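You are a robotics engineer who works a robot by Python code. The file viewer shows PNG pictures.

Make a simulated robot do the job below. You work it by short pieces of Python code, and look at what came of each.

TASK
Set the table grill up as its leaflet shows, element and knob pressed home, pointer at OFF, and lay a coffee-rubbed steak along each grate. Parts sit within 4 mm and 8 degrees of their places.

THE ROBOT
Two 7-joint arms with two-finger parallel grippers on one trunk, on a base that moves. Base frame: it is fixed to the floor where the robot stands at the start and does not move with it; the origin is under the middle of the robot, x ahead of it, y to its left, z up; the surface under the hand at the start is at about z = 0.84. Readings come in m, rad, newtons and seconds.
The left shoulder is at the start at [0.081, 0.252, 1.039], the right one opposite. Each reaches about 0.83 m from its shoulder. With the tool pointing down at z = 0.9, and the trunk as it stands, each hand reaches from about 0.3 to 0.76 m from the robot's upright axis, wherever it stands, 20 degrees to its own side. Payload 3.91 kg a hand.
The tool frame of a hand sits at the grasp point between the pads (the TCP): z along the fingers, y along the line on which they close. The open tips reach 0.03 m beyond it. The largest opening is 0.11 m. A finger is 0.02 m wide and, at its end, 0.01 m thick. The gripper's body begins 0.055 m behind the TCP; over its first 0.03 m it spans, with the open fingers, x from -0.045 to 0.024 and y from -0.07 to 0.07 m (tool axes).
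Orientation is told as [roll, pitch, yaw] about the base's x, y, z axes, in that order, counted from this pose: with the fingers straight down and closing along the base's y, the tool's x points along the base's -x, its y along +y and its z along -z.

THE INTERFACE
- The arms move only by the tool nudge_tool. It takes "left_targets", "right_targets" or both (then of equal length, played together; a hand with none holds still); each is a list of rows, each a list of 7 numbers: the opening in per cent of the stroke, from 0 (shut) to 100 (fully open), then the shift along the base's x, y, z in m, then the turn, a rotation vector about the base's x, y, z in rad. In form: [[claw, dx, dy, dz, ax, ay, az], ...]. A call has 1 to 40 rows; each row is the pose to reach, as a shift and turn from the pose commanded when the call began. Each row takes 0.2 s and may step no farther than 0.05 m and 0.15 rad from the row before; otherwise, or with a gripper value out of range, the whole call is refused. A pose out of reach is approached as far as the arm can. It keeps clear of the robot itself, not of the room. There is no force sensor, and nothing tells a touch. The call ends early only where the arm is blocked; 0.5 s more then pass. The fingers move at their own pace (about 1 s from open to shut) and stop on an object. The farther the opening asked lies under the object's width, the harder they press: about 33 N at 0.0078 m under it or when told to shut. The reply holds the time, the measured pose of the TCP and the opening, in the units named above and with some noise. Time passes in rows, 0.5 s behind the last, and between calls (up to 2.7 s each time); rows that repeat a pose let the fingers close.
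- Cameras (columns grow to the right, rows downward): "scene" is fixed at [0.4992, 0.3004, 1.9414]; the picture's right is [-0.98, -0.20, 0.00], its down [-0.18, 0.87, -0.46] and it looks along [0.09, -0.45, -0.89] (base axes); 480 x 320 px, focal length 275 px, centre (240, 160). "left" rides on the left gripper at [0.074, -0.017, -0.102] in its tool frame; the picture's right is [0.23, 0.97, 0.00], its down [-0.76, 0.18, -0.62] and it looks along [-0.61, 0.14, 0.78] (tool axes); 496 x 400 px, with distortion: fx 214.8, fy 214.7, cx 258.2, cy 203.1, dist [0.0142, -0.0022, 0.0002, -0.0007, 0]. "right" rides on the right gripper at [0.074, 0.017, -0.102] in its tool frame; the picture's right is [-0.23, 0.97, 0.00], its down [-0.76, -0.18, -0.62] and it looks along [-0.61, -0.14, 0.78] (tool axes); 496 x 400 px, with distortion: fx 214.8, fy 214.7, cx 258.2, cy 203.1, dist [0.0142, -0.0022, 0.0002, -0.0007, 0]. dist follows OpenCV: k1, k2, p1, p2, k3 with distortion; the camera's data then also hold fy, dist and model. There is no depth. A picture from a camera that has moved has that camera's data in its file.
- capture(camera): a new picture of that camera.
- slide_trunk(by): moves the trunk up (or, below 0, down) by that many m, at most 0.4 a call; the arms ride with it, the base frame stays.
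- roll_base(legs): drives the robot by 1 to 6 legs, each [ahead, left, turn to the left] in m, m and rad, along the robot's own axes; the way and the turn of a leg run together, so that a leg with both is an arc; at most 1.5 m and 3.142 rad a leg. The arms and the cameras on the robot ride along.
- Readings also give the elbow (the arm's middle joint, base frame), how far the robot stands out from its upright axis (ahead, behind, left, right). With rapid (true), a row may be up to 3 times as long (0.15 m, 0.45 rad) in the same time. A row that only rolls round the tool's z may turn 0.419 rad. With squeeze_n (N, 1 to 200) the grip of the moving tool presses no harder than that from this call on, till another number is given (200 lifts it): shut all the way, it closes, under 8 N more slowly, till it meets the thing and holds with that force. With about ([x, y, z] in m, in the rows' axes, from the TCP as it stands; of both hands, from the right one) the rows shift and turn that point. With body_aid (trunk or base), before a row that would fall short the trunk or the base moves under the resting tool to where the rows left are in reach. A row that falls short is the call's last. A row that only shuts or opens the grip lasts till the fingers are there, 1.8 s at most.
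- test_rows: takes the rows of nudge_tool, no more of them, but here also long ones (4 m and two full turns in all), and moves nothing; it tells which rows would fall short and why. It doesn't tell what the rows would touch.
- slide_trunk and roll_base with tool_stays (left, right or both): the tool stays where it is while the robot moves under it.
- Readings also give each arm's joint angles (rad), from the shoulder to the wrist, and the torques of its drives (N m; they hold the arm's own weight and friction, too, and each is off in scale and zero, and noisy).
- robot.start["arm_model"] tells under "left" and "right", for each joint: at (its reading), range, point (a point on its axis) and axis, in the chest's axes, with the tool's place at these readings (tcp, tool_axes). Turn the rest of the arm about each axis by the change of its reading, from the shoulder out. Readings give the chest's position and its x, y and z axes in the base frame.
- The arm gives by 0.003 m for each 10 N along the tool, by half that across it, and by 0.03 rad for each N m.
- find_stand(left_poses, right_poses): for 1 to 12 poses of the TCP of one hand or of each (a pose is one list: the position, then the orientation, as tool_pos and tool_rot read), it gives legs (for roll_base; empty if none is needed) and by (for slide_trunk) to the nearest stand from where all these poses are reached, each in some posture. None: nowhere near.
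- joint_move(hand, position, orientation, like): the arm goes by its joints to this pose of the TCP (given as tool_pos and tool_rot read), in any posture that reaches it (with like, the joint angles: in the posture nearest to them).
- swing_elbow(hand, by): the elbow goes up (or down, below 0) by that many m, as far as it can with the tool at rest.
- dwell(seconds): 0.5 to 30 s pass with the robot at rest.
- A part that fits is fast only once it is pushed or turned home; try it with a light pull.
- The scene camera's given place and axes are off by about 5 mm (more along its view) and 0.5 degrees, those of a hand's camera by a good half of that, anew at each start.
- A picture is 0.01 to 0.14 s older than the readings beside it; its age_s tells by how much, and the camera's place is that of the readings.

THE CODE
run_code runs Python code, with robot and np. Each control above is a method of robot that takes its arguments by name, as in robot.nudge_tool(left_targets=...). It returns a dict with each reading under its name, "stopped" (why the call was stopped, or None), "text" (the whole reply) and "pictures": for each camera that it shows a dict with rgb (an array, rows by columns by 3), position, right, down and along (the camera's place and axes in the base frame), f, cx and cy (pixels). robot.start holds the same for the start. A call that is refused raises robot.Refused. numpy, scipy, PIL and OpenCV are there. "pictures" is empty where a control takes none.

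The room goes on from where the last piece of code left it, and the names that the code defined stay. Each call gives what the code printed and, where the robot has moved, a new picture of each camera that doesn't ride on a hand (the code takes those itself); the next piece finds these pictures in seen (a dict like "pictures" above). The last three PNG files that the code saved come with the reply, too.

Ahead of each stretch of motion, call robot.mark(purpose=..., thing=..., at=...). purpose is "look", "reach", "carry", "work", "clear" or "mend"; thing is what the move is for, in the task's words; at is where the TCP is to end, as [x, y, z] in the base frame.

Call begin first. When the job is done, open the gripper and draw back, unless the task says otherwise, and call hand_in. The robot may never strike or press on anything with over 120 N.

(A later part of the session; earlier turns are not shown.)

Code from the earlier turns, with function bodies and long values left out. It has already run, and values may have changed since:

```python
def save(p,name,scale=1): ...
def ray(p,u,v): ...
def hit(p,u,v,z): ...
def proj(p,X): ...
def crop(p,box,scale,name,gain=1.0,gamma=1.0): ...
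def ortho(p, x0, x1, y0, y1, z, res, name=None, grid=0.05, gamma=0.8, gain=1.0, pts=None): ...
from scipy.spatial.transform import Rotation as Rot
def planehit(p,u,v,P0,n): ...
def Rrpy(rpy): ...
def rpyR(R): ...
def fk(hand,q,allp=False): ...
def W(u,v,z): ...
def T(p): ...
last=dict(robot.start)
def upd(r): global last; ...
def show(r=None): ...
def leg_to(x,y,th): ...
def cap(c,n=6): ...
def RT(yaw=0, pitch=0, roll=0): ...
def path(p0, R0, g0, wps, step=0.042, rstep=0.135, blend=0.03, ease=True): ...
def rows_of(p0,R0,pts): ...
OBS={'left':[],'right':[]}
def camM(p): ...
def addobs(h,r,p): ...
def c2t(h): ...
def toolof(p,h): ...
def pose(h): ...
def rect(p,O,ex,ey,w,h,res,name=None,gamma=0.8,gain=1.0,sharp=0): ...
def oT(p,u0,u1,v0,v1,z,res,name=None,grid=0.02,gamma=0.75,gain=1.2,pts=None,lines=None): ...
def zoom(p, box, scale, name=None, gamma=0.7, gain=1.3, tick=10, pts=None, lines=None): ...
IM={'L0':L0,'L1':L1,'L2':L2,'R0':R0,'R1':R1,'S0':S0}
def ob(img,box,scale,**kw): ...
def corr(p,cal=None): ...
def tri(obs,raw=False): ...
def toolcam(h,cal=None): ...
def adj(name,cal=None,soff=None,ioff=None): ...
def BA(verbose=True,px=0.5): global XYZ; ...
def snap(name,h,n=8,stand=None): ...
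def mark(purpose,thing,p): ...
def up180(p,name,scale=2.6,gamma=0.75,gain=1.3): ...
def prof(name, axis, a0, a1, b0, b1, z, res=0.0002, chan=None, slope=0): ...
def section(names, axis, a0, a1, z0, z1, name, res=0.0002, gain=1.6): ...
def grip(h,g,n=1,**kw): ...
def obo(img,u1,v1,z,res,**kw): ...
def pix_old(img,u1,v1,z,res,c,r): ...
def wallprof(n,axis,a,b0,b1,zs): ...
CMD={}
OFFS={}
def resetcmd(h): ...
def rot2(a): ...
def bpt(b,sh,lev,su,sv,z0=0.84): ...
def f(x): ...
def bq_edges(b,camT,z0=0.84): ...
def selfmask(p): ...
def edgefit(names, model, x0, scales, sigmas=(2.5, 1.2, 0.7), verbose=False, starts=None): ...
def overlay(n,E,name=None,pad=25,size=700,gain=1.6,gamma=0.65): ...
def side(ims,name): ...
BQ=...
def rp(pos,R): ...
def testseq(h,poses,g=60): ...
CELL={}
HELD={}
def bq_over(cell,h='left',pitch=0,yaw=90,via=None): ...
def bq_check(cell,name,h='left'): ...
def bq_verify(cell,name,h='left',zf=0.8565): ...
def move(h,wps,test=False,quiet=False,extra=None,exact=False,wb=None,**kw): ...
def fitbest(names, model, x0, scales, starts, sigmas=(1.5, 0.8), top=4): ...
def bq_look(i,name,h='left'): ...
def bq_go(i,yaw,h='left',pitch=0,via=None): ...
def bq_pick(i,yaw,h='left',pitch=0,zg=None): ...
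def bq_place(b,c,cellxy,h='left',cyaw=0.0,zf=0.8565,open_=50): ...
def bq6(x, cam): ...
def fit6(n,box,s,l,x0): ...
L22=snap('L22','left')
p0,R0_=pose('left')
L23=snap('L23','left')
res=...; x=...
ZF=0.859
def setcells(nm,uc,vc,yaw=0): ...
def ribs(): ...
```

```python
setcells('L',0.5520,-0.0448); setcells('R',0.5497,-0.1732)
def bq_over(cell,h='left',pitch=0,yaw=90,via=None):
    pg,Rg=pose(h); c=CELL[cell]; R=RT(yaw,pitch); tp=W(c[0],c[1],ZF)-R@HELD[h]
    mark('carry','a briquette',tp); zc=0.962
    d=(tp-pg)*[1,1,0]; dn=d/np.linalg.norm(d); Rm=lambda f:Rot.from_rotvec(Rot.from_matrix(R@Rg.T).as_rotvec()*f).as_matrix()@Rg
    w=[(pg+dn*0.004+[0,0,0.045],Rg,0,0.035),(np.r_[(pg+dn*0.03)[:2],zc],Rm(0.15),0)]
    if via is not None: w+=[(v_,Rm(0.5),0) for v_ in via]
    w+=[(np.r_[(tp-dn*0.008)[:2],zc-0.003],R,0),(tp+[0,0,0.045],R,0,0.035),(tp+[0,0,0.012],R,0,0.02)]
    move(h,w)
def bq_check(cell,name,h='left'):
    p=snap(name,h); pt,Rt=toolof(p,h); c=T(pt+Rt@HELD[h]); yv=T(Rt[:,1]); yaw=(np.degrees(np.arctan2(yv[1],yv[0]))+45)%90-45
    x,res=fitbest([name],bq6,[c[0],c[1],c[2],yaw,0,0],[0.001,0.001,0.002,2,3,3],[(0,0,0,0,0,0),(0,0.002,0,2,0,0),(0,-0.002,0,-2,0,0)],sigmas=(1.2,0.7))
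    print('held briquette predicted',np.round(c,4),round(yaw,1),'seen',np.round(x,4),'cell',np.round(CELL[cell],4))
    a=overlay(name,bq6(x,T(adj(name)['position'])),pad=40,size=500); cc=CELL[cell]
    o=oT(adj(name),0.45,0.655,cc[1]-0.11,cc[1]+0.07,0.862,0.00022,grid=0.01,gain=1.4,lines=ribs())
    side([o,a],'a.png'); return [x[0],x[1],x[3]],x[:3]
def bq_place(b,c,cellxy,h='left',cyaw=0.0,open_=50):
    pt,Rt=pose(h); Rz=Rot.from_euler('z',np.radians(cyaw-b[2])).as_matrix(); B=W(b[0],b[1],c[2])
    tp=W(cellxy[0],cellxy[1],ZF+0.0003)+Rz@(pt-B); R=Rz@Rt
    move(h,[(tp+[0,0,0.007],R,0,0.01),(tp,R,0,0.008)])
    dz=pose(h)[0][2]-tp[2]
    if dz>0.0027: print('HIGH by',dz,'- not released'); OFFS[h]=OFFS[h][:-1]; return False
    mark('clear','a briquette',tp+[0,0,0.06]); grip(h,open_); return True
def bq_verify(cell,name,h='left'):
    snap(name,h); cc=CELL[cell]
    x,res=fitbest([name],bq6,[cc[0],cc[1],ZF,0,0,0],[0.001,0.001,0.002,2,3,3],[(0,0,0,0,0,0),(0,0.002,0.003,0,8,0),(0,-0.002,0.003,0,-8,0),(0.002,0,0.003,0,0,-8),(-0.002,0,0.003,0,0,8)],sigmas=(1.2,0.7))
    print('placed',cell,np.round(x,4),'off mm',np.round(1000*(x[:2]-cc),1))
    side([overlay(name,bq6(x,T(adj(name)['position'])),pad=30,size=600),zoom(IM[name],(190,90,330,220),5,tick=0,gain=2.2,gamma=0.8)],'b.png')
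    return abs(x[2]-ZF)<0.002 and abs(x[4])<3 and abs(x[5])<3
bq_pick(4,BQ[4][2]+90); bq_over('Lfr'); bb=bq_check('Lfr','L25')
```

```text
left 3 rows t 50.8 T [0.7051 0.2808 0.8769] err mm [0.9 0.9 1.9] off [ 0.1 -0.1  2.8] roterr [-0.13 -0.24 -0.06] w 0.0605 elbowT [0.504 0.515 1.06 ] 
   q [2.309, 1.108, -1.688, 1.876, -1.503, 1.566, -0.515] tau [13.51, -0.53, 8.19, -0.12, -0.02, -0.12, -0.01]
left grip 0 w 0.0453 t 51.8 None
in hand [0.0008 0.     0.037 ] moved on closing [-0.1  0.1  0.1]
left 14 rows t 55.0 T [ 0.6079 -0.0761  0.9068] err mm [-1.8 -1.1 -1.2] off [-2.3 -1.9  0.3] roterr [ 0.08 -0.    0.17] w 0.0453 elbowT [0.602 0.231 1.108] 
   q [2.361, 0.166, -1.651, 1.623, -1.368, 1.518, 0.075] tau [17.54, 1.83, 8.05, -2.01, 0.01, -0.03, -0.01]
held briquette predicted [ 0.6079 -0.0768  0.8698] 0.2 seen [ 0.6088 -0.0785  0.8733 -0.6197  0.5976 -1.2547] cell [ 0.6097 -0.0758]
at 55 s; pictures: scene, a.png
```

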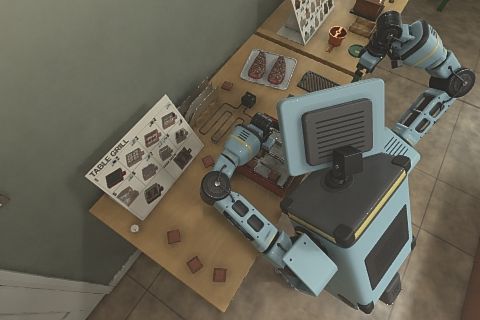

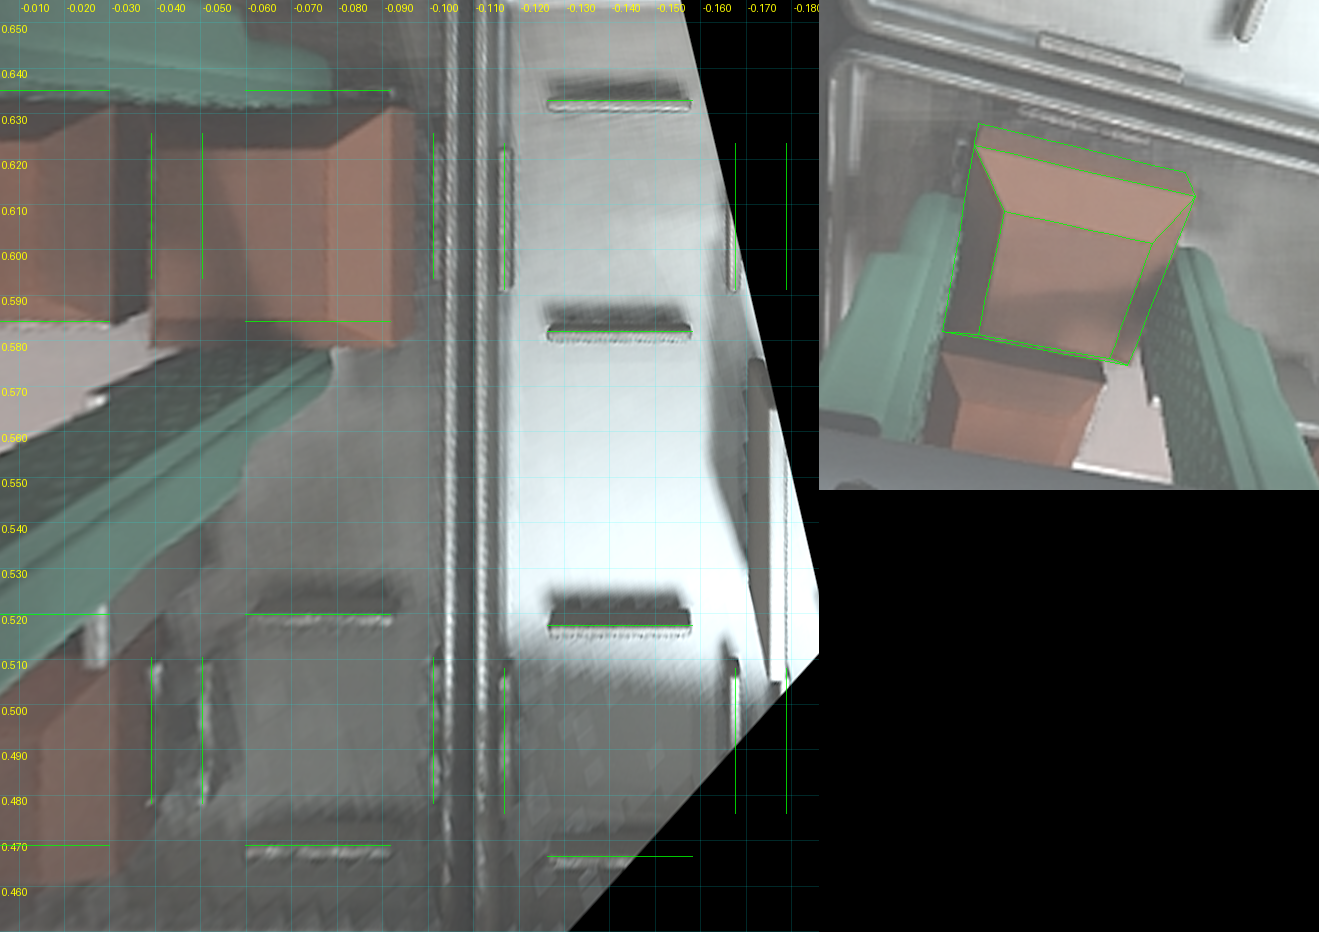

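```python
for n,x0 in [('L24',[*BQ[4][:2],0.84,BQ[4][2],0,0]),('L19',[*BQ[5][:2],0.84,BQ[5][2],0,0]),('L20',[0.4925,-0.0134,0.872,0.5,0,0]),('L17',[0.6089,-0.0098,0.869,4,0,0]),('L25',[0.6079,-0.0768,0.8698,0,0,0])]:
    x,res=fitbest([n],bq6,x0,[0.001,0.001,0.002,2,3,3],[(0,0,0,0,0,0),(0,0.001,-0.002,1,0,0),(0,-0.001,0.002,-1,0,0)],sigmas=(1.2,0.7))
    pt,Rt=toolof(IM[n],'left'); print(n,np.round(x,4),'in tool',np.round(Rt.T@(W(*x[:3])-pt),4),[round(r[2],4) for r in res])
side([zoom(IM[n],(210,110,320,220),6,tick=10,gain=2,gamma=0.8) for n in ['L20','L25']],'a.png')
```

```text
L24 [ 0.7053  0.278   0.8445  4.736   0.1645 -2.249 ] in tool [ 0.0027 -0.0012  0.0686] [np.float64(0.8445), np.float64(0.8446), np.float64(0.8445)]
L19 [ 0.7195  0.2076  0.8437 15.148   0.497  -2.1654] in tool [-0.0003 -0.0022  0.0673] [np.float64(0.8437), np.float64(0.8437), np.float64(0.8438)]
L20 [ 0.4927 -0.0136  0.8715  0.7235 -0.2914  0.7622] in tool [0.0015 0.0006 0.0352] [np.float64(0.8708), np.float64(0.8714), np.float64(0.871)]
L17 [ 0.6097 -0.0111  0.8702  3.9728  1.3599  0.189 ] in tool [0.0001 0.0003 0.0362] [np.float64(0.8702), np.float64(0.8702), np.float64(0.8702)]
L25 [ 0.6088 -0.0785  0.8733 -0.6185  0.6003 -1.2688] in tool [ 0.0025 -0.0009  0.0335] [np.float64(0.8703), np.float64(0.8703), np.float64(0.8733)]
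at 55 s; pictures: a.png
```

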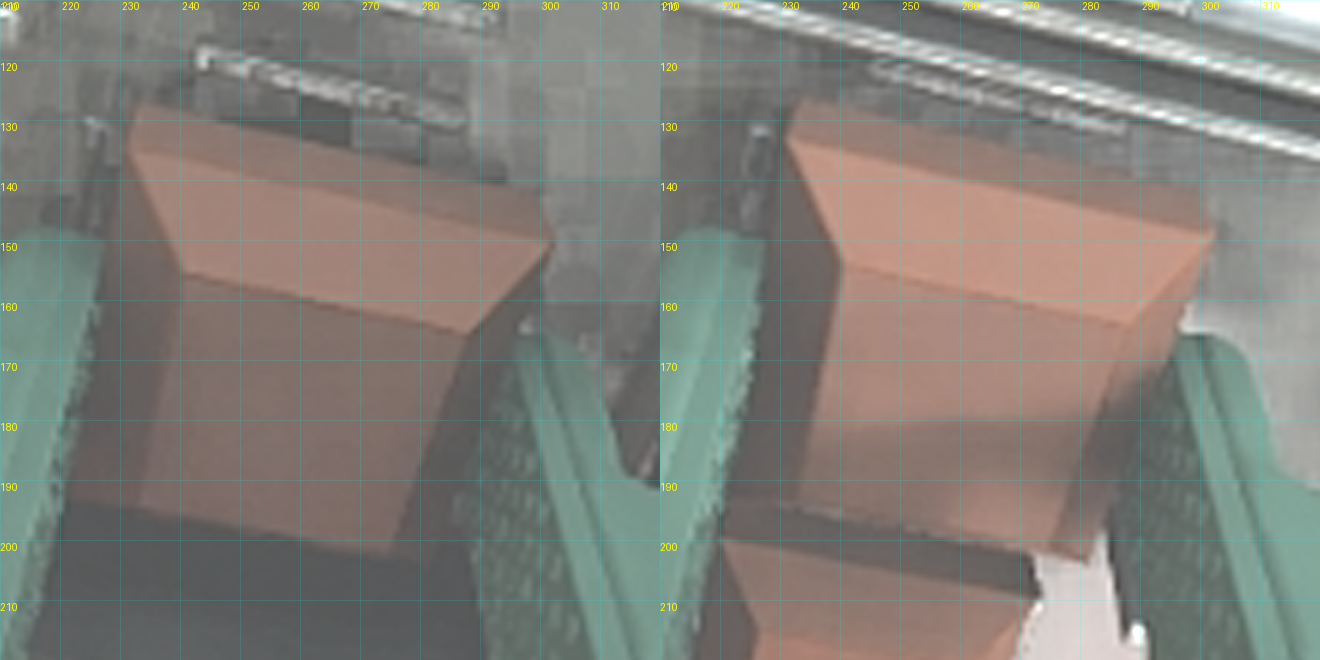

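```python
def setcells(nm,uc,vc,yaw=0):
    for a,su in (('f',1),('n',-1)):
        for c,sv in (('l',1),('r',-1)): CELL[nm+a+c]=np.array([uc,vc])+rot2(yaw)@np.array([su*0.0577,sv*0.031])
def bq_check(cell,name,h='left',new=True):
    if new: snap(name,h)
    pt,Rt=toolof(IM[name],h); c=T(pt+Rt@HELD[h])+[0,0,0.0005]; yv=T(Rt[:,1]); yaw=(np.degrees(np.arctan2(yv[1],yv[0]))+45)%90-45
    x,res=fitbest([name],lambda x,cam:bq_edges(x,cam,c[2]),[c[0],c[1],yaw],[0.001,0.001,2],[(0,0,0),(0,0.002,2),(0,-0.002,-2)],sigmas=(1.2,0.7))
    print('held briquette predicted',np.round(c,4),round(yaw,1),'seen',np.round(x,4),'cell',np.round(CELL[cell],4))
    a=overlay(name,bq_edges(x,T(adj(name)['position']),c[2]),pad=40,size=500); cc=CELL[cell]
    s=1 if T(Rt[:,0])[1]<0 else -1
    o=oT(adj(name),0.45,0.655,cc[1]-0.09-0.02*s,cc[1]+0.09-0.02*s,0.862,0.00022,grid=0.01,gain=1.4,lines=ribs())
    side([o,a],'a.png'); return x,c
bb=bq_check('Lfr','L25',new=False)
ok=bq_place(*bb,[0.609,-0.0752])
if ok: print(bq_verify('Lfr','L26'))
```

```text
held briquette predicted [ 0.6079 -0.0768  0.8703] 0.2 seen [ 0.608  -0.0773 -0.2729] cell [ 0.6097 -0.0758]
left 3 rows t 55.9 T [ 0.6099 -0.0744  0.8959] err mm [ 1.1 -0.4  0.1] off [-0.1 -1.7  0.9] roterr [-0.07 -0.02 -0.31] w 0.0453 elbowT [0.603 0.234 1.103] 
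   q [2.346, 0.171, -1.662, 1.634, -1.388, 1.503, 0.079] tau [17.71, 1.31, 8.22, -1.31, 0.03, 0.0, 0.06]
left grip 50 w 0.0552 t 56.4 None
placed Lfr [ 0.6101 -0.0779  0.8618 -0.7425 -1.0256 -2.2595] off mm [ 0.4 -2.1]
False
at 56 s; pictures: scene, a.png, b.png
```

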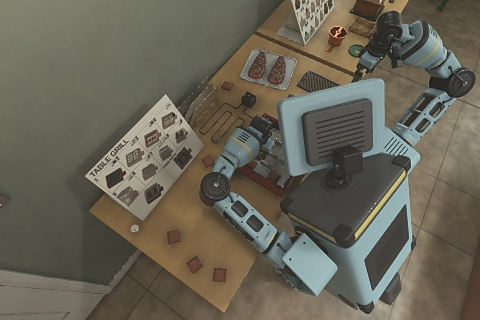

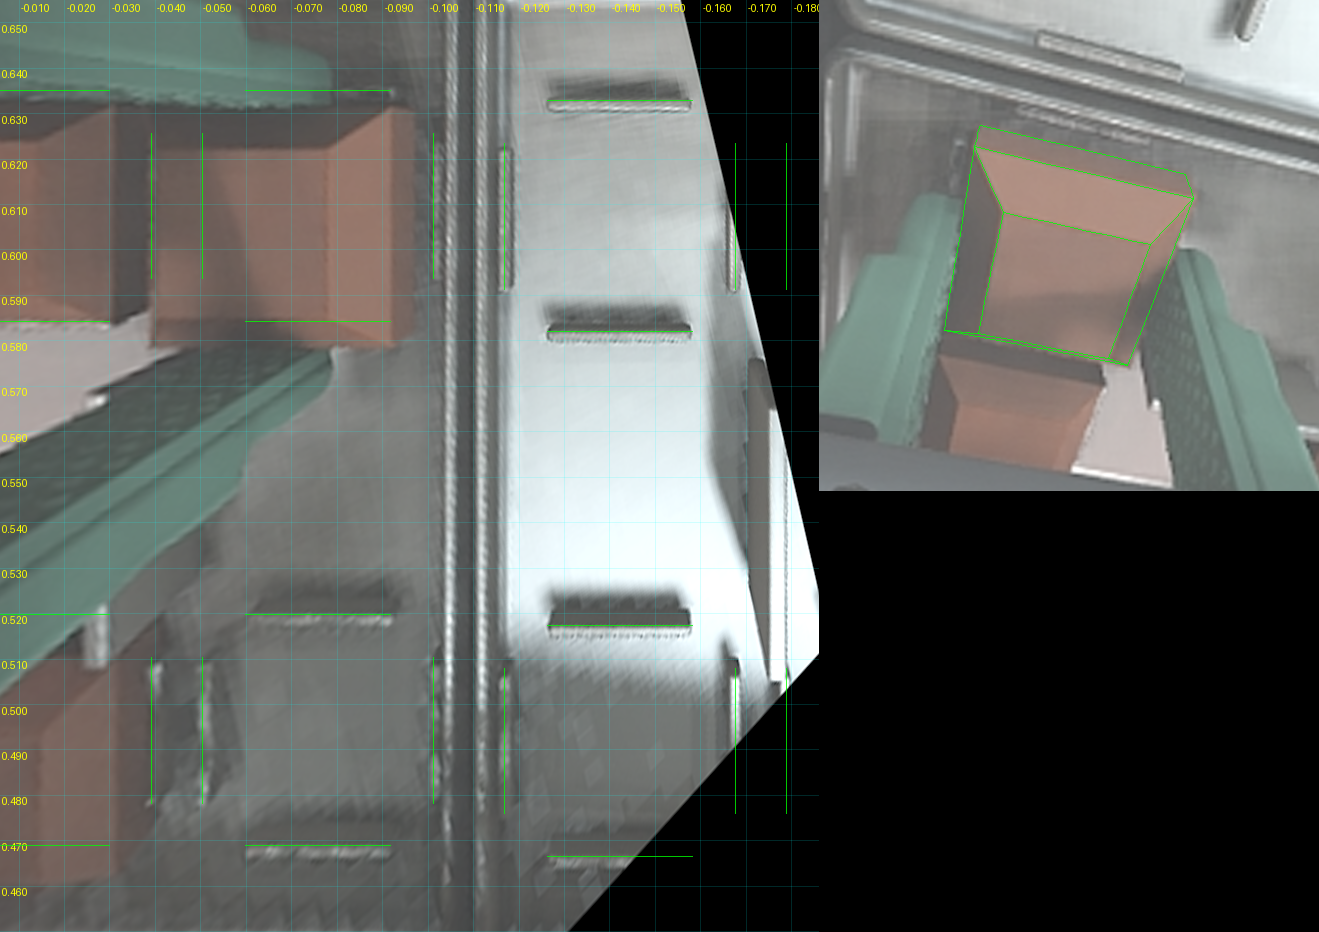

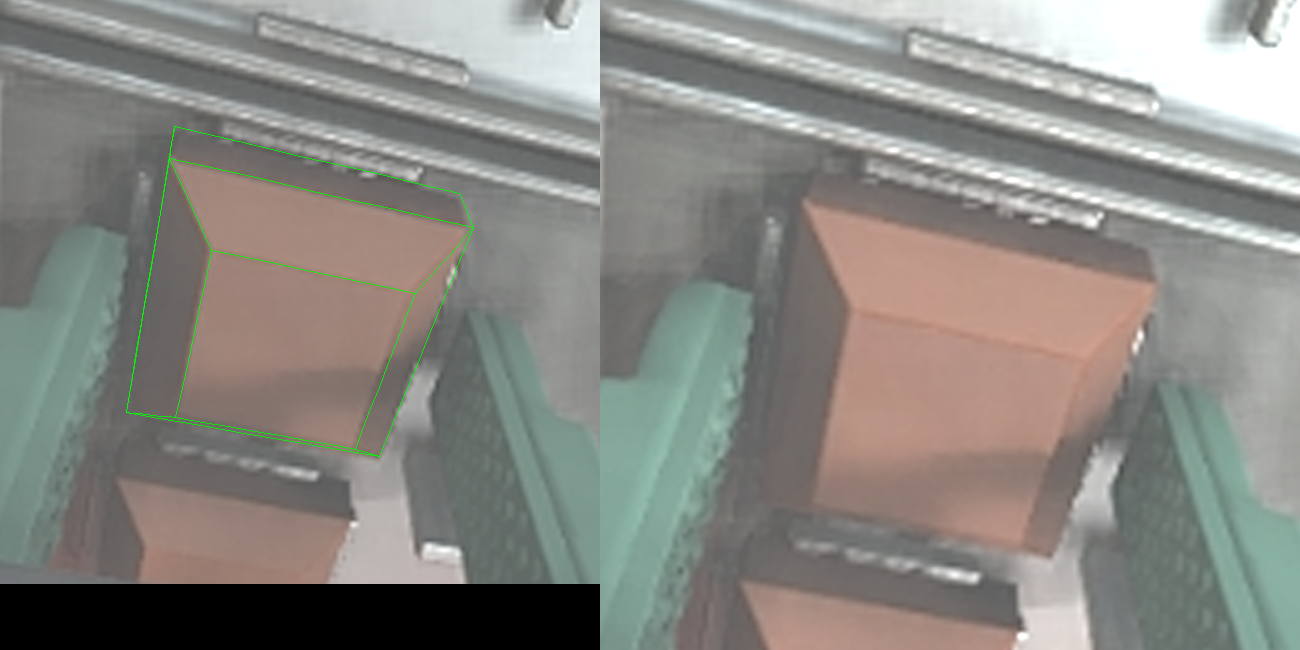

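```python
def bq_verify(cell,name,h='left'):
    snap(name,h); cc=CELL[cell]
    x,res=fitbest([name],bq6,[cc[0],cc[1],ZF,0,0,0],[0.001,0.001,0.002,2,3,3],[(0,0,0,0,0,0),(0,0.002,0.003,0,8,0),(0,-0.002,0.003,0,-8,0),(0.002,0,0.003,0,0,-8),(-0.002,0,0.003,0,0,8)],sigmas=(1.2,0.7))
    y,_=fitbest([name],lambda x,cam:bq_edges(x,cam,ZF),[cc[0],cc[1],0],[0.001,0.001,2],[(0,0,0),(0,0.002,2),(0,-0.002,-2)],sigmas=(1.2,0.7))
    print('placed',cell,np.round(x,4),'flat fit',np.round(y,4),'off mm',np.round(1000*(y[:2]-cc),1))
    side([overlay(name,bq_edges(y,T(adj(name)['position']),ZF),pad=30,size=600),zoom(IM[name],(190,90,330,220),5,tick=0,gain=2.2,gamma=0.8)],'b.png')
BQ[2]=[0.7824,0.068,-29.3]
bq_go(2,BQ[2][2]+90); bq_look(2,'L27'); up180(IM['L27'],'c.png')
```

```text
left 9 rows t 58.7 T [0.7819 0.0676 0.9119] err mm [-0.5 -0.4 -1.1] off [-1.6 -1.4 -0.2] roterr [-0.1  -0.07 -0.07] w 0.0683 elbowT [0.605 0.323 1.085] 
   q [2.292, 0.435, -1.618, 1.293, -1.452, 1.614, -1.025] tau [20.01, 0.86, 7.36, -0.53, -0.05, -0.07, 0.07]
briquette 2 [  0.783    0.0666 -29.963 ] shift mm [ 0.6 -1.4] yaws [np.float64(-30.0), np.float64(-30.0), np.float64(-30.0), np.float64(-30.0), np.float64(-30.0)]
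at 59 s; pictures: scene, a.png, c.png
```

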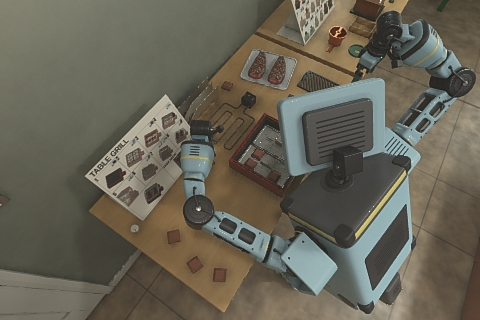

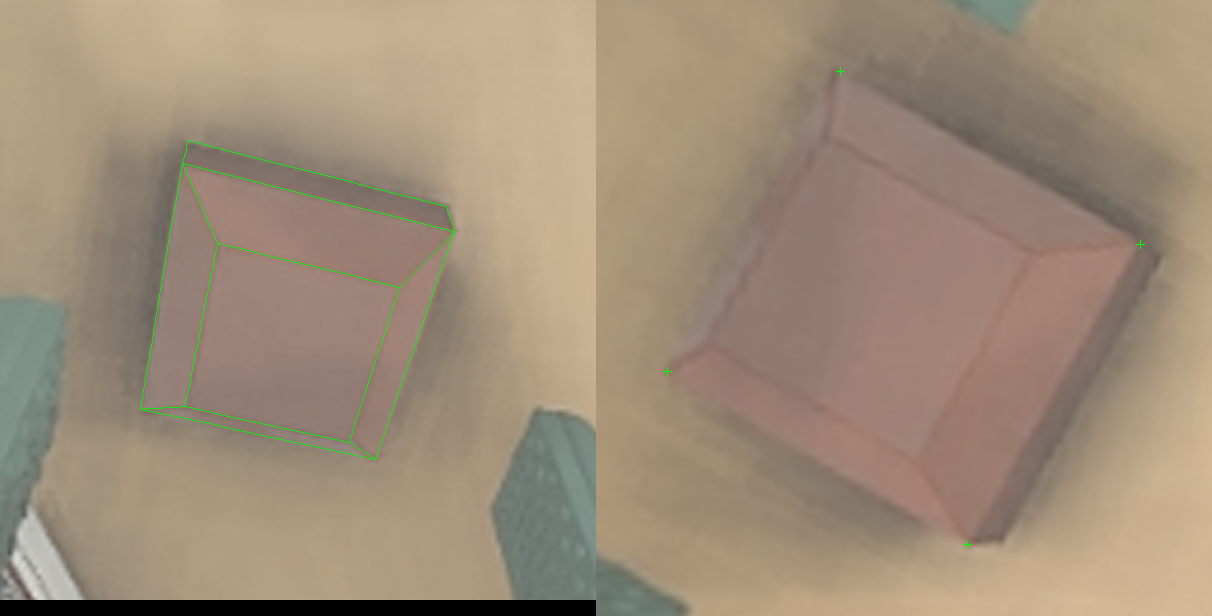

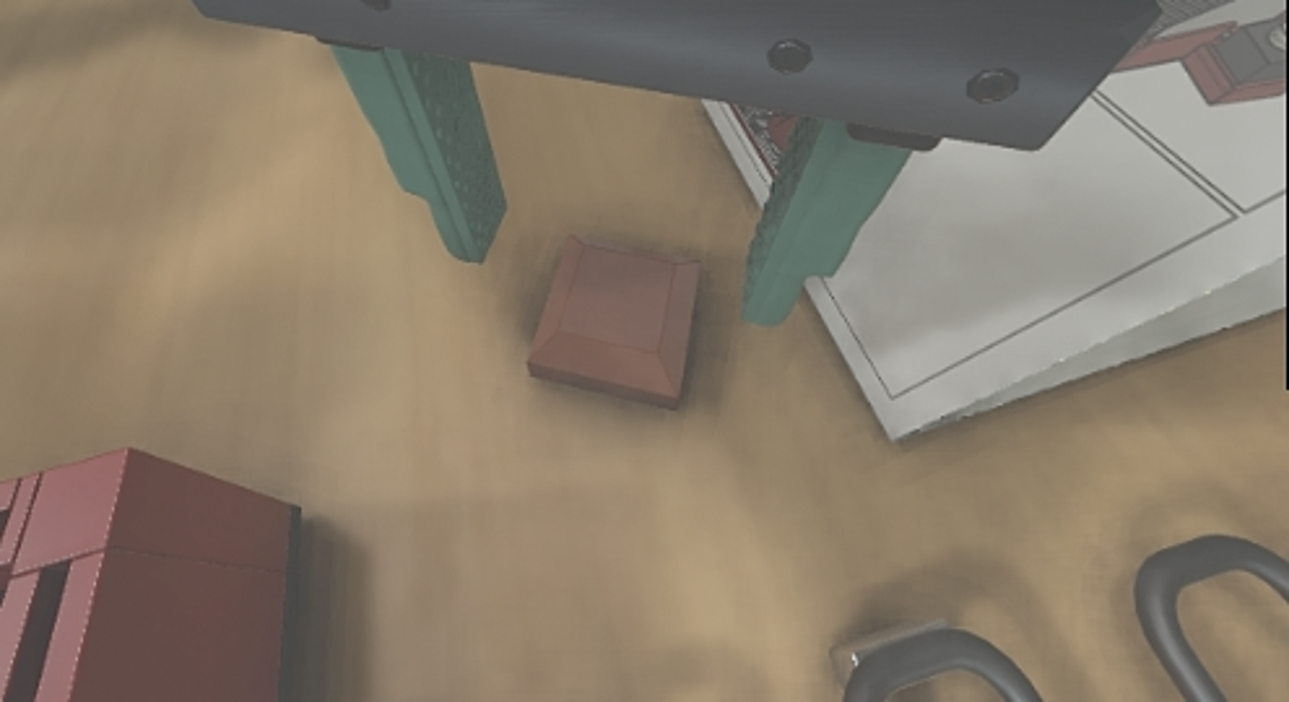

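```python
bq_pick(2,BQ[2][2]+90); bq_over('Lnr'); bb=bq_check('Lnr','L28')
```

```text
left 3 rows t 59.7 T [0.7842 0.0666 0.8743] err mm [ 1.2 -0.  -0.7] off [-0.  -1.2 -0.2] roterr [-0.1   0.02 -0.13] w 0.0609 elbowT [0.607 0.318 1.07 ] 
   q [2.232, 0.431, -1.655, 1.29, -1.484, 1.543, -1.04] tau [20.87, 0.85, 7.71, -0.7, 0.05, 0.05, 0.05]
left grip 0 w 0.045 t 60.6 None
in hand [0.001  0.     0.0345] moved on closing [-1.4  1.2  0.2]
left 13 rows t 63.6 T [ 0.4945 -0.0736  0.9067] err mm [0.2 1.2 1.2] off [-0.9  0.3  1.8] roterr [-0.07 -0.06 -0.19] w 0.045 elbowT [0.598 0.218 1.124] 
   q [2.403, 0.119, -1.63, 1.941, -1.351, 1.456, 0.429] tau [15.15, 1.72, 7.81, -2.3, 0.07, 0.03, 0.01]
held briquette predicted [ 0.4945 -0.0746  0.8727] -0.2 seen [ 0.4944 -0.0742  1.0973] cell [ 0.4943 -0.0758]
at 64 s; pictures: scene, a.png
```

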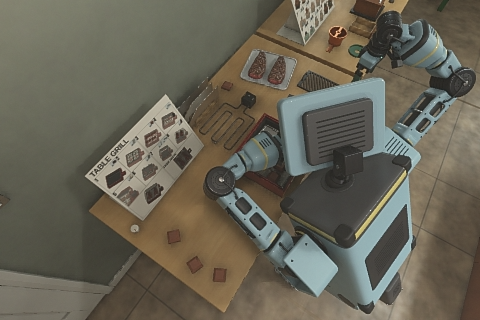

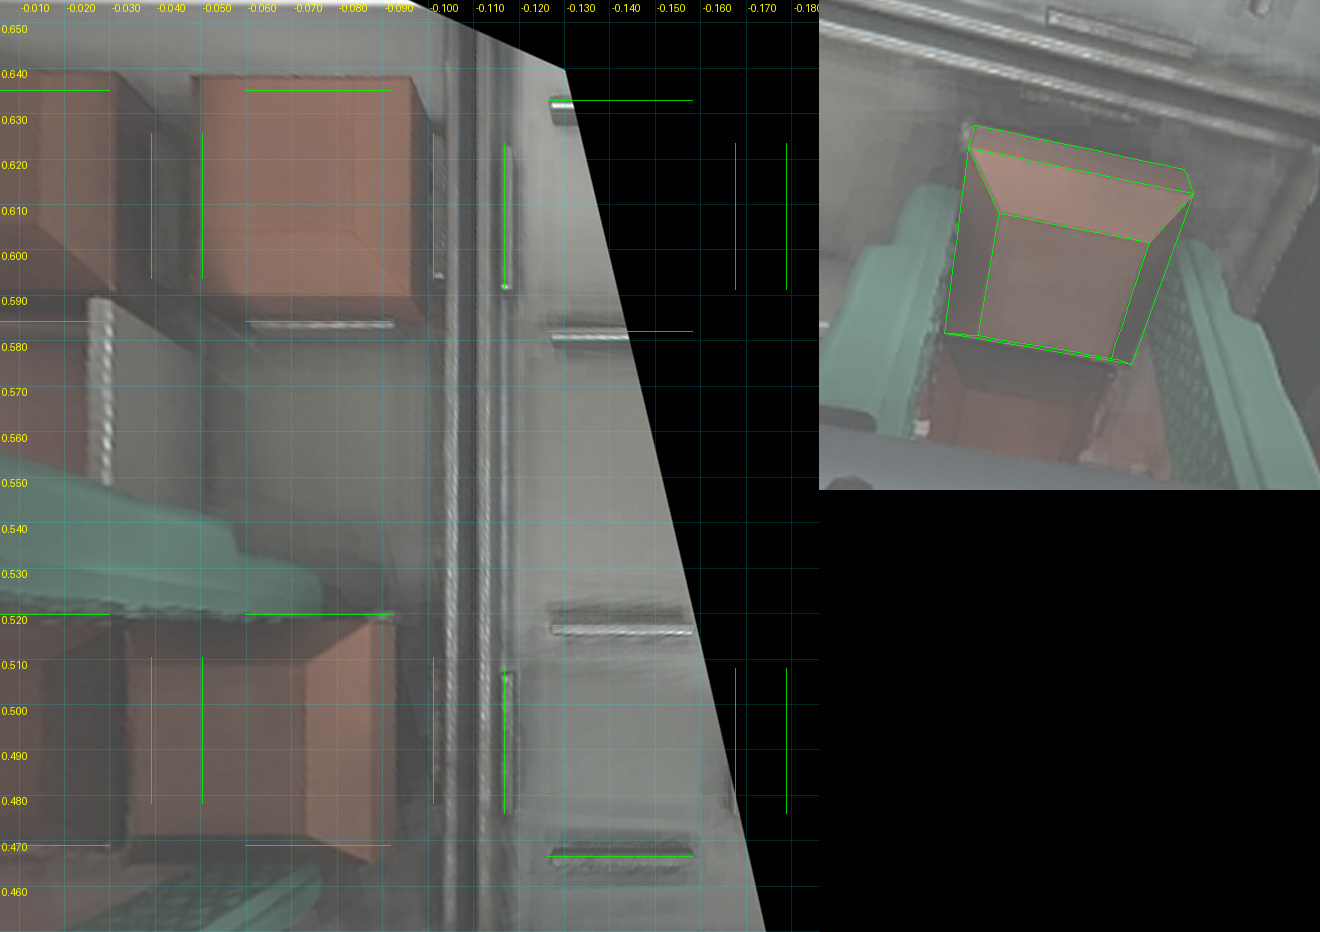

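```python
ok=bq_place(*bb,[0.4938,-0.0761])
if ok: bq_verify('Lnr','L29')
```

```text
left 3 rows t 64.5 T [ 0.495  -0.0758  0.8932] err mm [ 1.1 -0.4 -0.1] off [ 0.2 -1.2  1. ] roterr [-0.   -0.14  0.23] w 0.045 elbowT [0.597 0.213 1.116] 
   q [2.382, 0.11, -1.649, 1.937, -1.377, 1.442, 0.417] tau [14.48, 1.5, 7.18, -1.78, -0.14, 0.06, 0.06]
left grip 50 w 0.055 t 65.1 None
placed Lnr [ 0.4941 -0.078   0.8601 -0.7328 -0.8668 -2.0251] flat fit [ 0.4935 -0.0772 -0.4434] off mm [-0.8 -1.4]
at 65 s; pictures: scene, b.png
```

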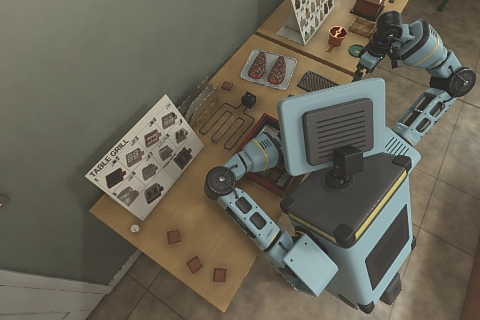

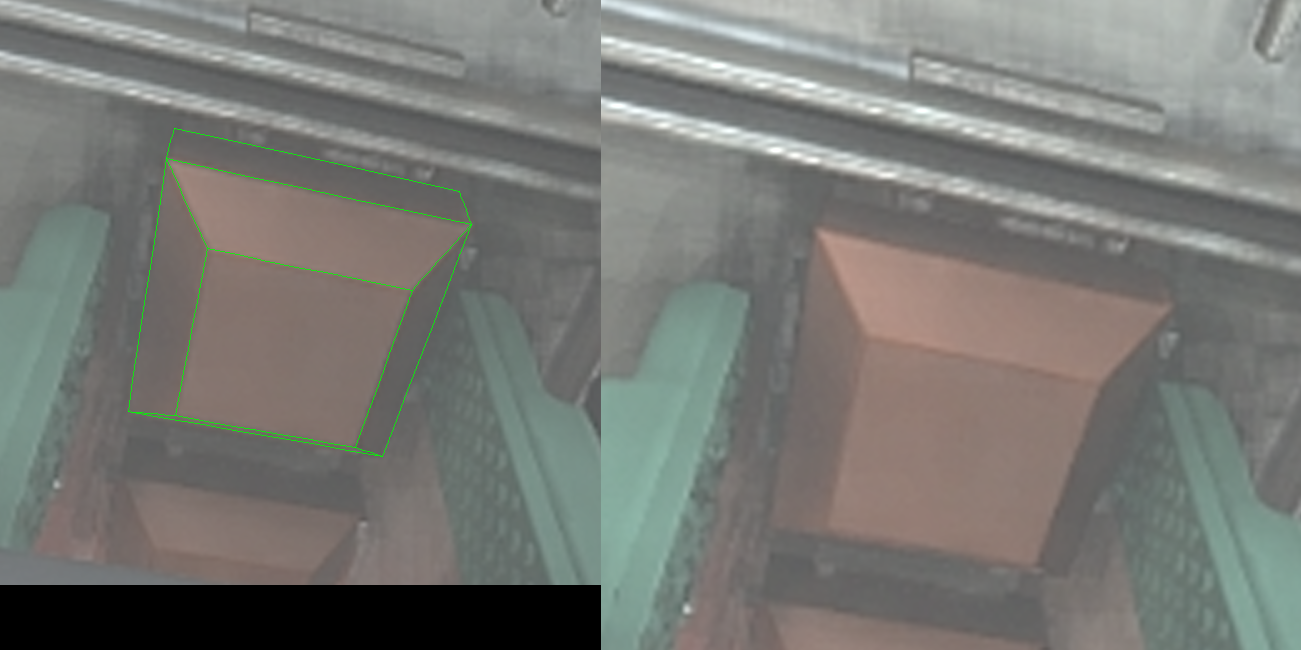

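```python
setcells('R',0.5491,-0.1733)
BQ[3]=[0.699,0.410,45]
bq_go(3,BQ[3][2]); bq_look(3,'L30'); up180(IM['L30'],'c.png')
```

```text
left 16 rows t 68.9 T [0.699  0.4119 0.9138] err mm [-0.   1.9  0.8] off [-0.6  0.8  1.8] roterr [0.01 0.03 0.07] w 0.0683 elbowT [0.437 0.565 1.059] 
   q [2.278, 1.363, -1.539, 1.785, -1.511, 1.717, -1.728] tau [10.81, -1.31, 7.99, -0.49, 0.02, -0.02, 0.07]
briquette 3 [ 0.6998  0.41   46.2604] shift mm [ 0.8 -0. ] yaws [np.float64(46.3), np.float64(46.3), np.float64(46.3), np.float64(46.3), np.float64(46.3)]
at 69 s; pictures: scene, a.png, c.png
```

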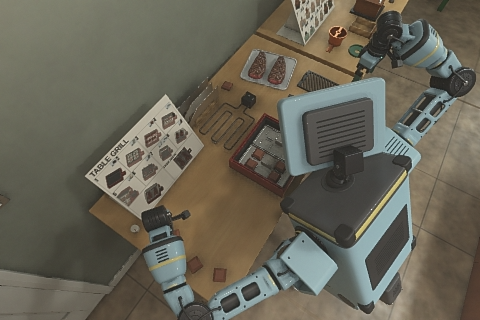

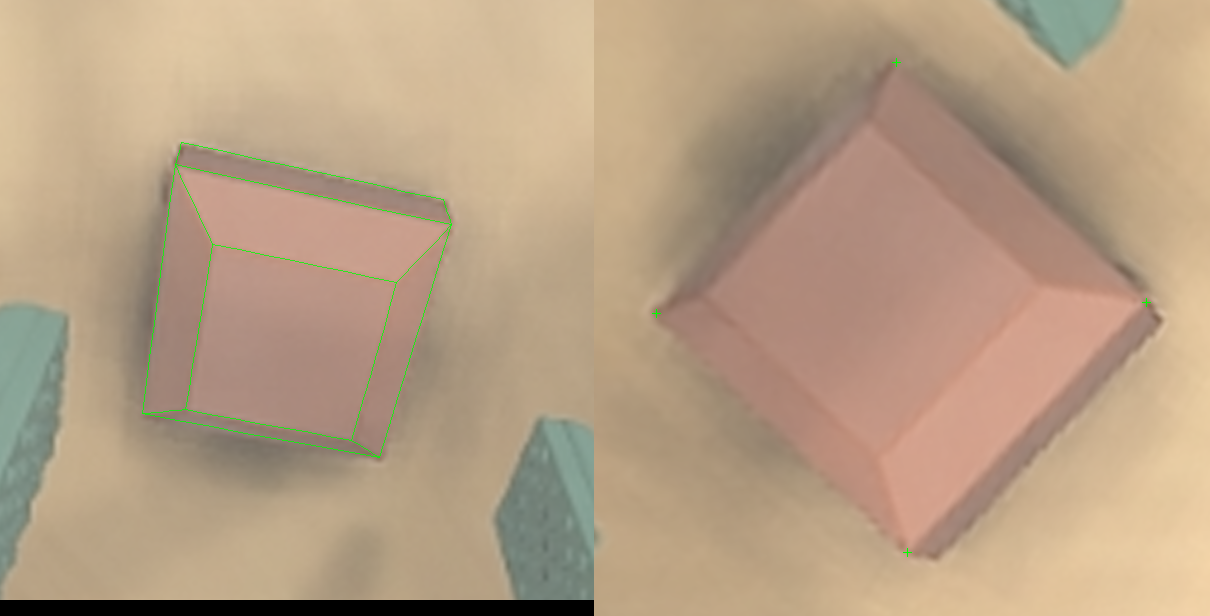

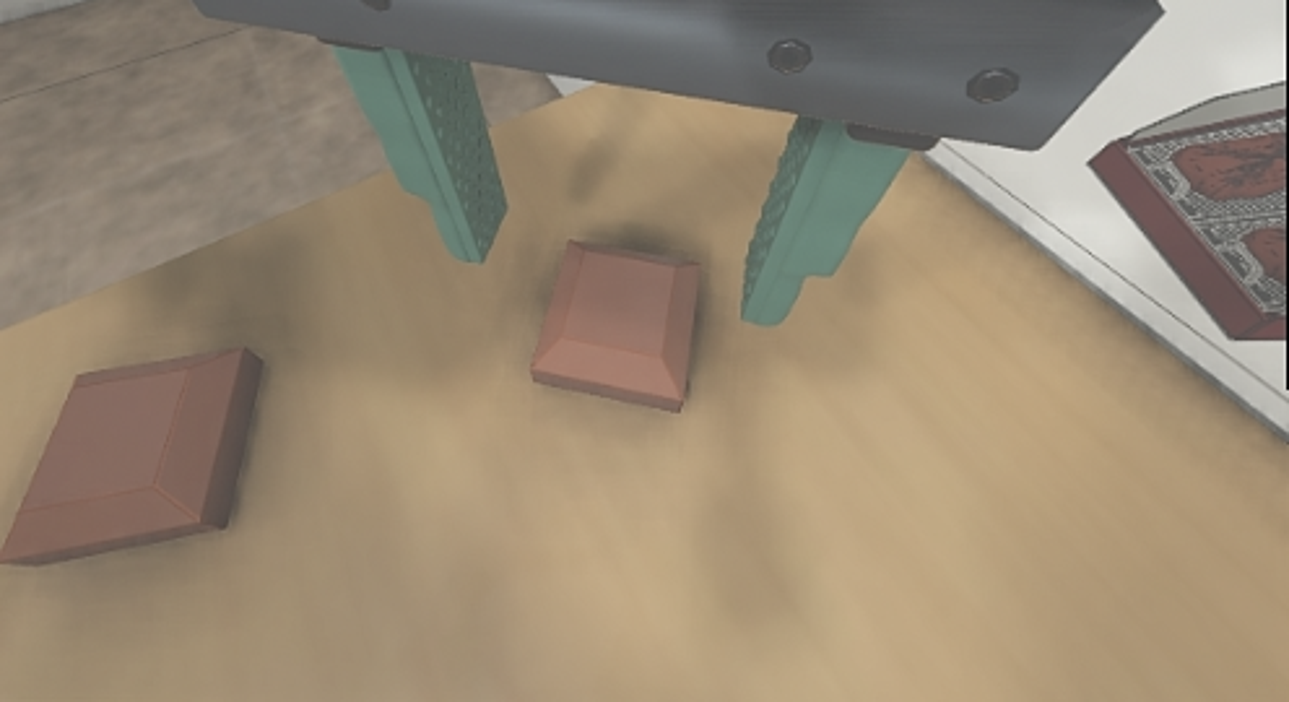

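```python
bq_pick(3,BQ[3][2]); bq_over('Rfl'); bb=bq_check('Rfl','L31')
```

```text
left 3 rows t 70.0 T [0.6998 0.4107 0.874 ] err mm [-0.   0.7 -1. ] off [-0.7  0.3  0.3] roterr [-0.06  0.03 -0.27] w 0.0608 elbowT [0.435 0.566 1.052] 
   q [2.182, 1.365, -1.566, 1.791, -1.553, 1.609, -1.712] tau [10.64, 0.4, 8.07, 0.09, 0.0, -0.11, 0.1]
left grip 0 w 0.0452 t 70.9 None
in hand [-0.      0.      0.0342] moved on closing [-0.1 -0.6  0.2]
left 18 rows t 75.0 T [ 0.6071 -0.141   0.9058] err mm [0.3 1.3 0.6] off [-0.4  0.8  1.4] roterr [-0.27 -0.1   0.17] w 0.0452 elbowT [0.592 0.165 1.097] 
   q [2.313, -0.031, -1.625, 1.386, -1.401, 1.538, 0.042] tau [17.74, 1.7, 7.92, -1.86, 0.02, 0.02, 0.0]
held briquette predicted [ 0.6072 -0.1412  0.8721] 0.2 seen [ 0.6074 -0.1427  0.637 ] cell [ 0.6068 -0.1423]
at 75 s; pictures: scene, a.png
```

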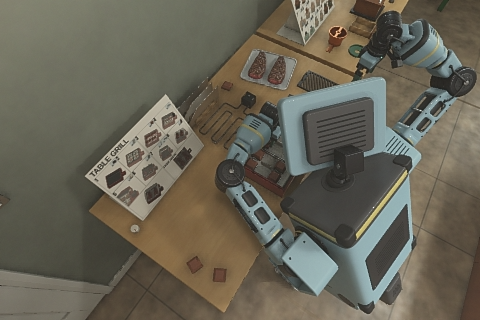

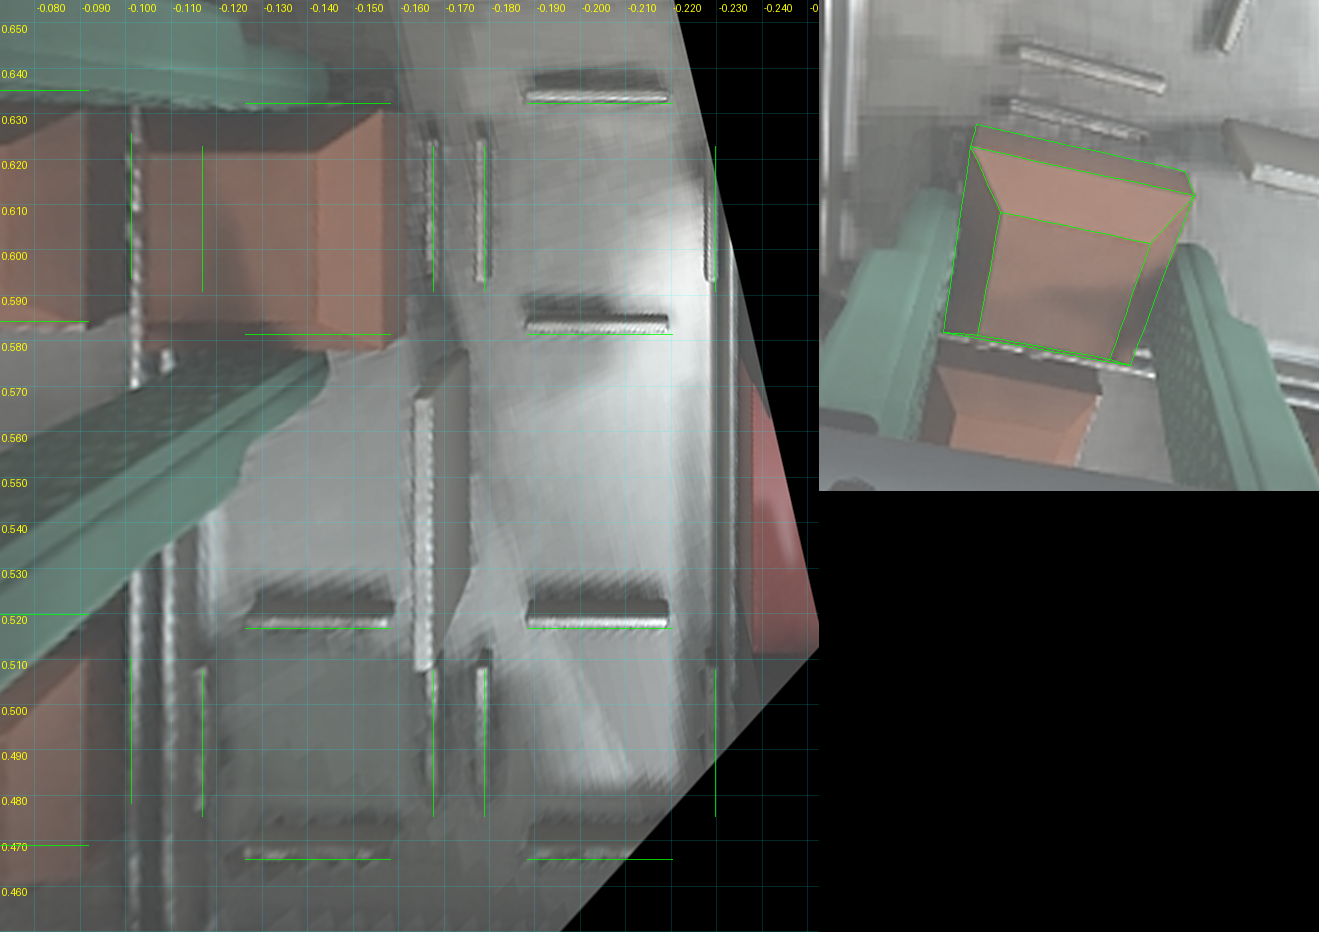

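```python
print(np.round(1000*np.array([o[0] for o in OBS['right']][-12:]),1))
print(np.round(1000*np.array([o[0] for o in OBS['left']][-12:]),1))
LOG=[]
_upd=upd
def upd(r):
    global last
    last={k:v for k,v in r.items() if k!='pictures'}
    d=dict(last)
    for h in ['left','right']:
        p=robot.capture(camera=h)['pictures'][h]; d[h+'_cam']={k:p[k] for k in ['position','right','down','along']}
    LOG.append(d); return r
ok=bq_place(*bb,[0.6081,-0.1421])
if ok: bq_verify('Rfl','L32')
for d in LOG:
    for h in ['left','right']:
        C=np.array(d['chest position']); CR=np.array(d['chest axes']).T
        print(h,np.round(T(d[h+'_tool_pos']),4),np.round(T(toolof(d[h+'_cam'],h)[0]),4),np.round(T(C+CR@fk(h,d[h+'_joint angles'])[0]),4))
```

```text
[[  71.7   17.  -104.4]
 [  71.7   17.  -104.3]
 [  71.7   17.  -104.3]
 [  71.7   17.  -104.3]
 [  71.7   17.  -104.4]
 [  71.7   16.9 -104.4]
 [  71.6   16.9 -104.4]
 [  71.7   17.1 -104.3]
 [  71.7   17.  -104.3]
 [  71.7   17.  -104.3]
 [  71.7   17.  -104.4]
 [  71.7   17.  -104.3]]
[[  74.   -17.8 -103.1]
 [  72.   -17.7 -103.5]
 [  73.4  -17.7 -104.4]
 [  72.6  -16.2 -102.6]
 [  74.3  -17.  -102.4]
 [  73.4  -18.4 -102.8]
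 [  71.5  -17.6 -102.9]
 [  73.   -17.1 -103.5]
 [  74.2  -16.9 -103. ]
 [  73.1  -17.9 -102.5]
 [  72.9  -17.1 -100.9]
 [  73.2  -17.1 -102.1]]
left 3 rows t 75.9 T [ 0.6077 -0.1408  0.8937] err mm [-0.1 -0.4  0.6] off [-0.7 -0.6  1.7] roterr [0.09 0.19 0.03] w 0.0452 elbowT [0.59  0.169 1.092] 
   q [2.293, -0.028, -1.637, 1.391, -1.415, 1.524, 0.033] tau [16.26, 1.4, 7.25, -1.73, -0.08, -0.08, -0.01]
left grip 50 w 0.0551 t 76.5 None
placed Rfl [ 0.608  -0.1446  0.8611 -1.0927 -0.9396 -2.1417] flat fit [ 0.6073 -0.1435 -0.3361] off mm [ 0.5 -1.2]
left [ 0.6079 -0.1399  0.8931] [ 0.6077 -0.1408  0.8937] [ 0.6068 -0.1391  0.894 ]
right [ 0.3786 -0.4001  1.2031] [ 0.3794 -0.4005  1.2036] [ 0.3786 -0.3991  1.204 ]
left [ 0.6093 -0.1411  0.8937] [ 0.6071 -0.1414  0.8924] [ 0.6073 -0.1391  0.8929]
right [ 0.3787 -0.4001  1.203 ] [ 0.3795 -0.4006  1.2035] [ 0.3788 -0.3992  1.204 ]
at 77 s; pictures: scene, b.png
```

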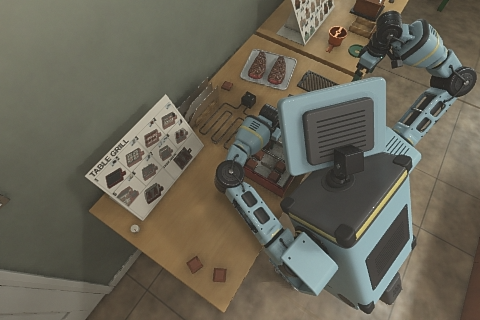

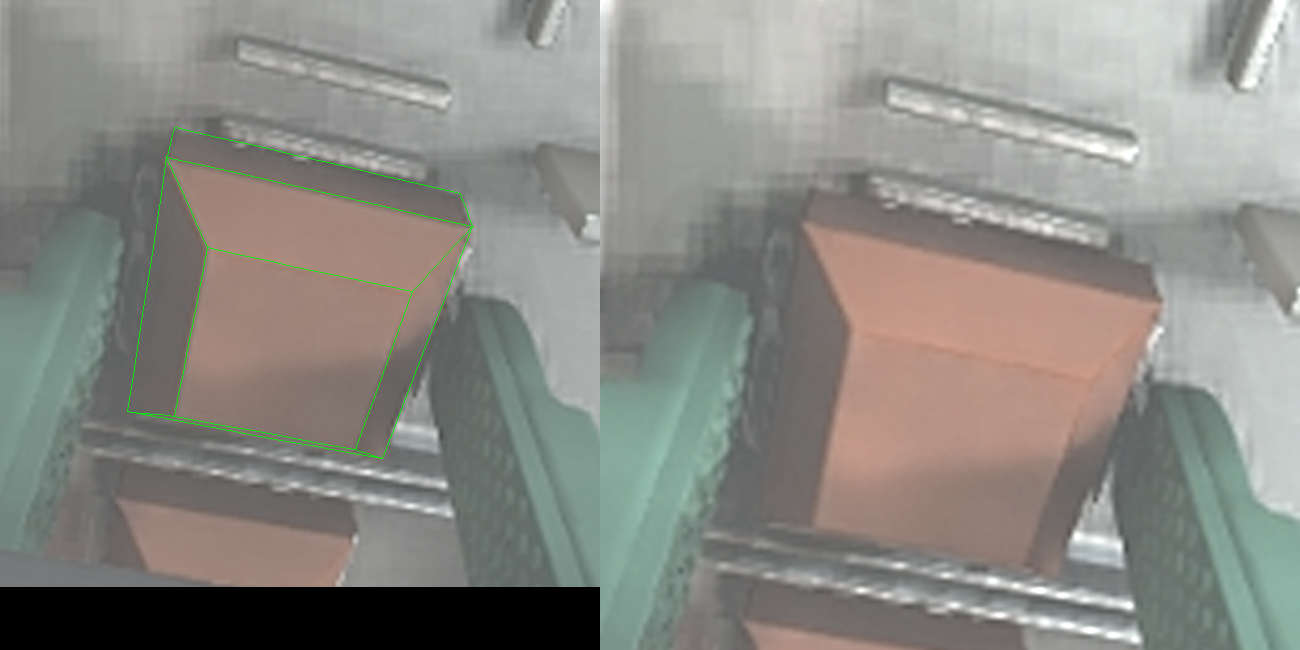

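```python
OBS['right']=OBS['right'][:2]+OBS['right'][-1:]
_addobs=addobs
def addobs(h,r,p):
    R=Rrpy(r[h+'_tool_rot']); o=(R.T@(np.asarray(p['position'])-r[h+'_tool_pos']),R.T@camM(p))
    if np.linalg.norm(o[0]-OBS[h][-1][0])>0.00025: OBS[h].append(o)
def fkpose(h,d=None):
    d=d or last; C=np.array(d['chest position']); CR=np.array(d['chest axes']).T; p,R=fk(h,d[h+'_joint angles']); return C+CR@p,CR@R
_move=move
def move(h,wps,**kw):
    r=_move(h,wps,**kw)
    if not kw.get('test'): print('   fk-cmd',np.round(1000*T(fkpose(h)[0]-CMD[h][0]),1),'read-cmd',np.round(1000*T(np.array(r[h+'_tool_pos'])-CMD[h][0]),1))
    return r
bq_go(1,BQ[1][2]+90); bq_look(1,'L33'); up180(IM['L33'],'c.png')
```

```text
left 17 rows t 80.3 T [0.5663 0.448  0.9121] err mm [-0.   0.3 -0.9] off [-0.9 -0.4 -0.1] roterr [-0.19  0.11 -0.11] w 0.0679 elbowT [0.309 0.607 1.04 ] 
   q [2.262, 1.765, -1.456, 2.197, -1.452, 1.761, -1.307] tau [4.08, -1.19, 7.02, -0.6, -0.02, 0.05, 0.12]
   fk-cmd [ 0.5 -1.4 -1.1] read-cmd [-0.2 -1.2  0.2]
briquette 1 [  0.5655   0.4486 -24.78  ] shift mm [-0.8  0.9] yaws [np.float64(-24.8), np.float64(-22.0), np.float64(-22.0), np.float64(-22.0), np.float64(-22.0)]
at 80 s; pictures: scene, a.png, c.png
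```

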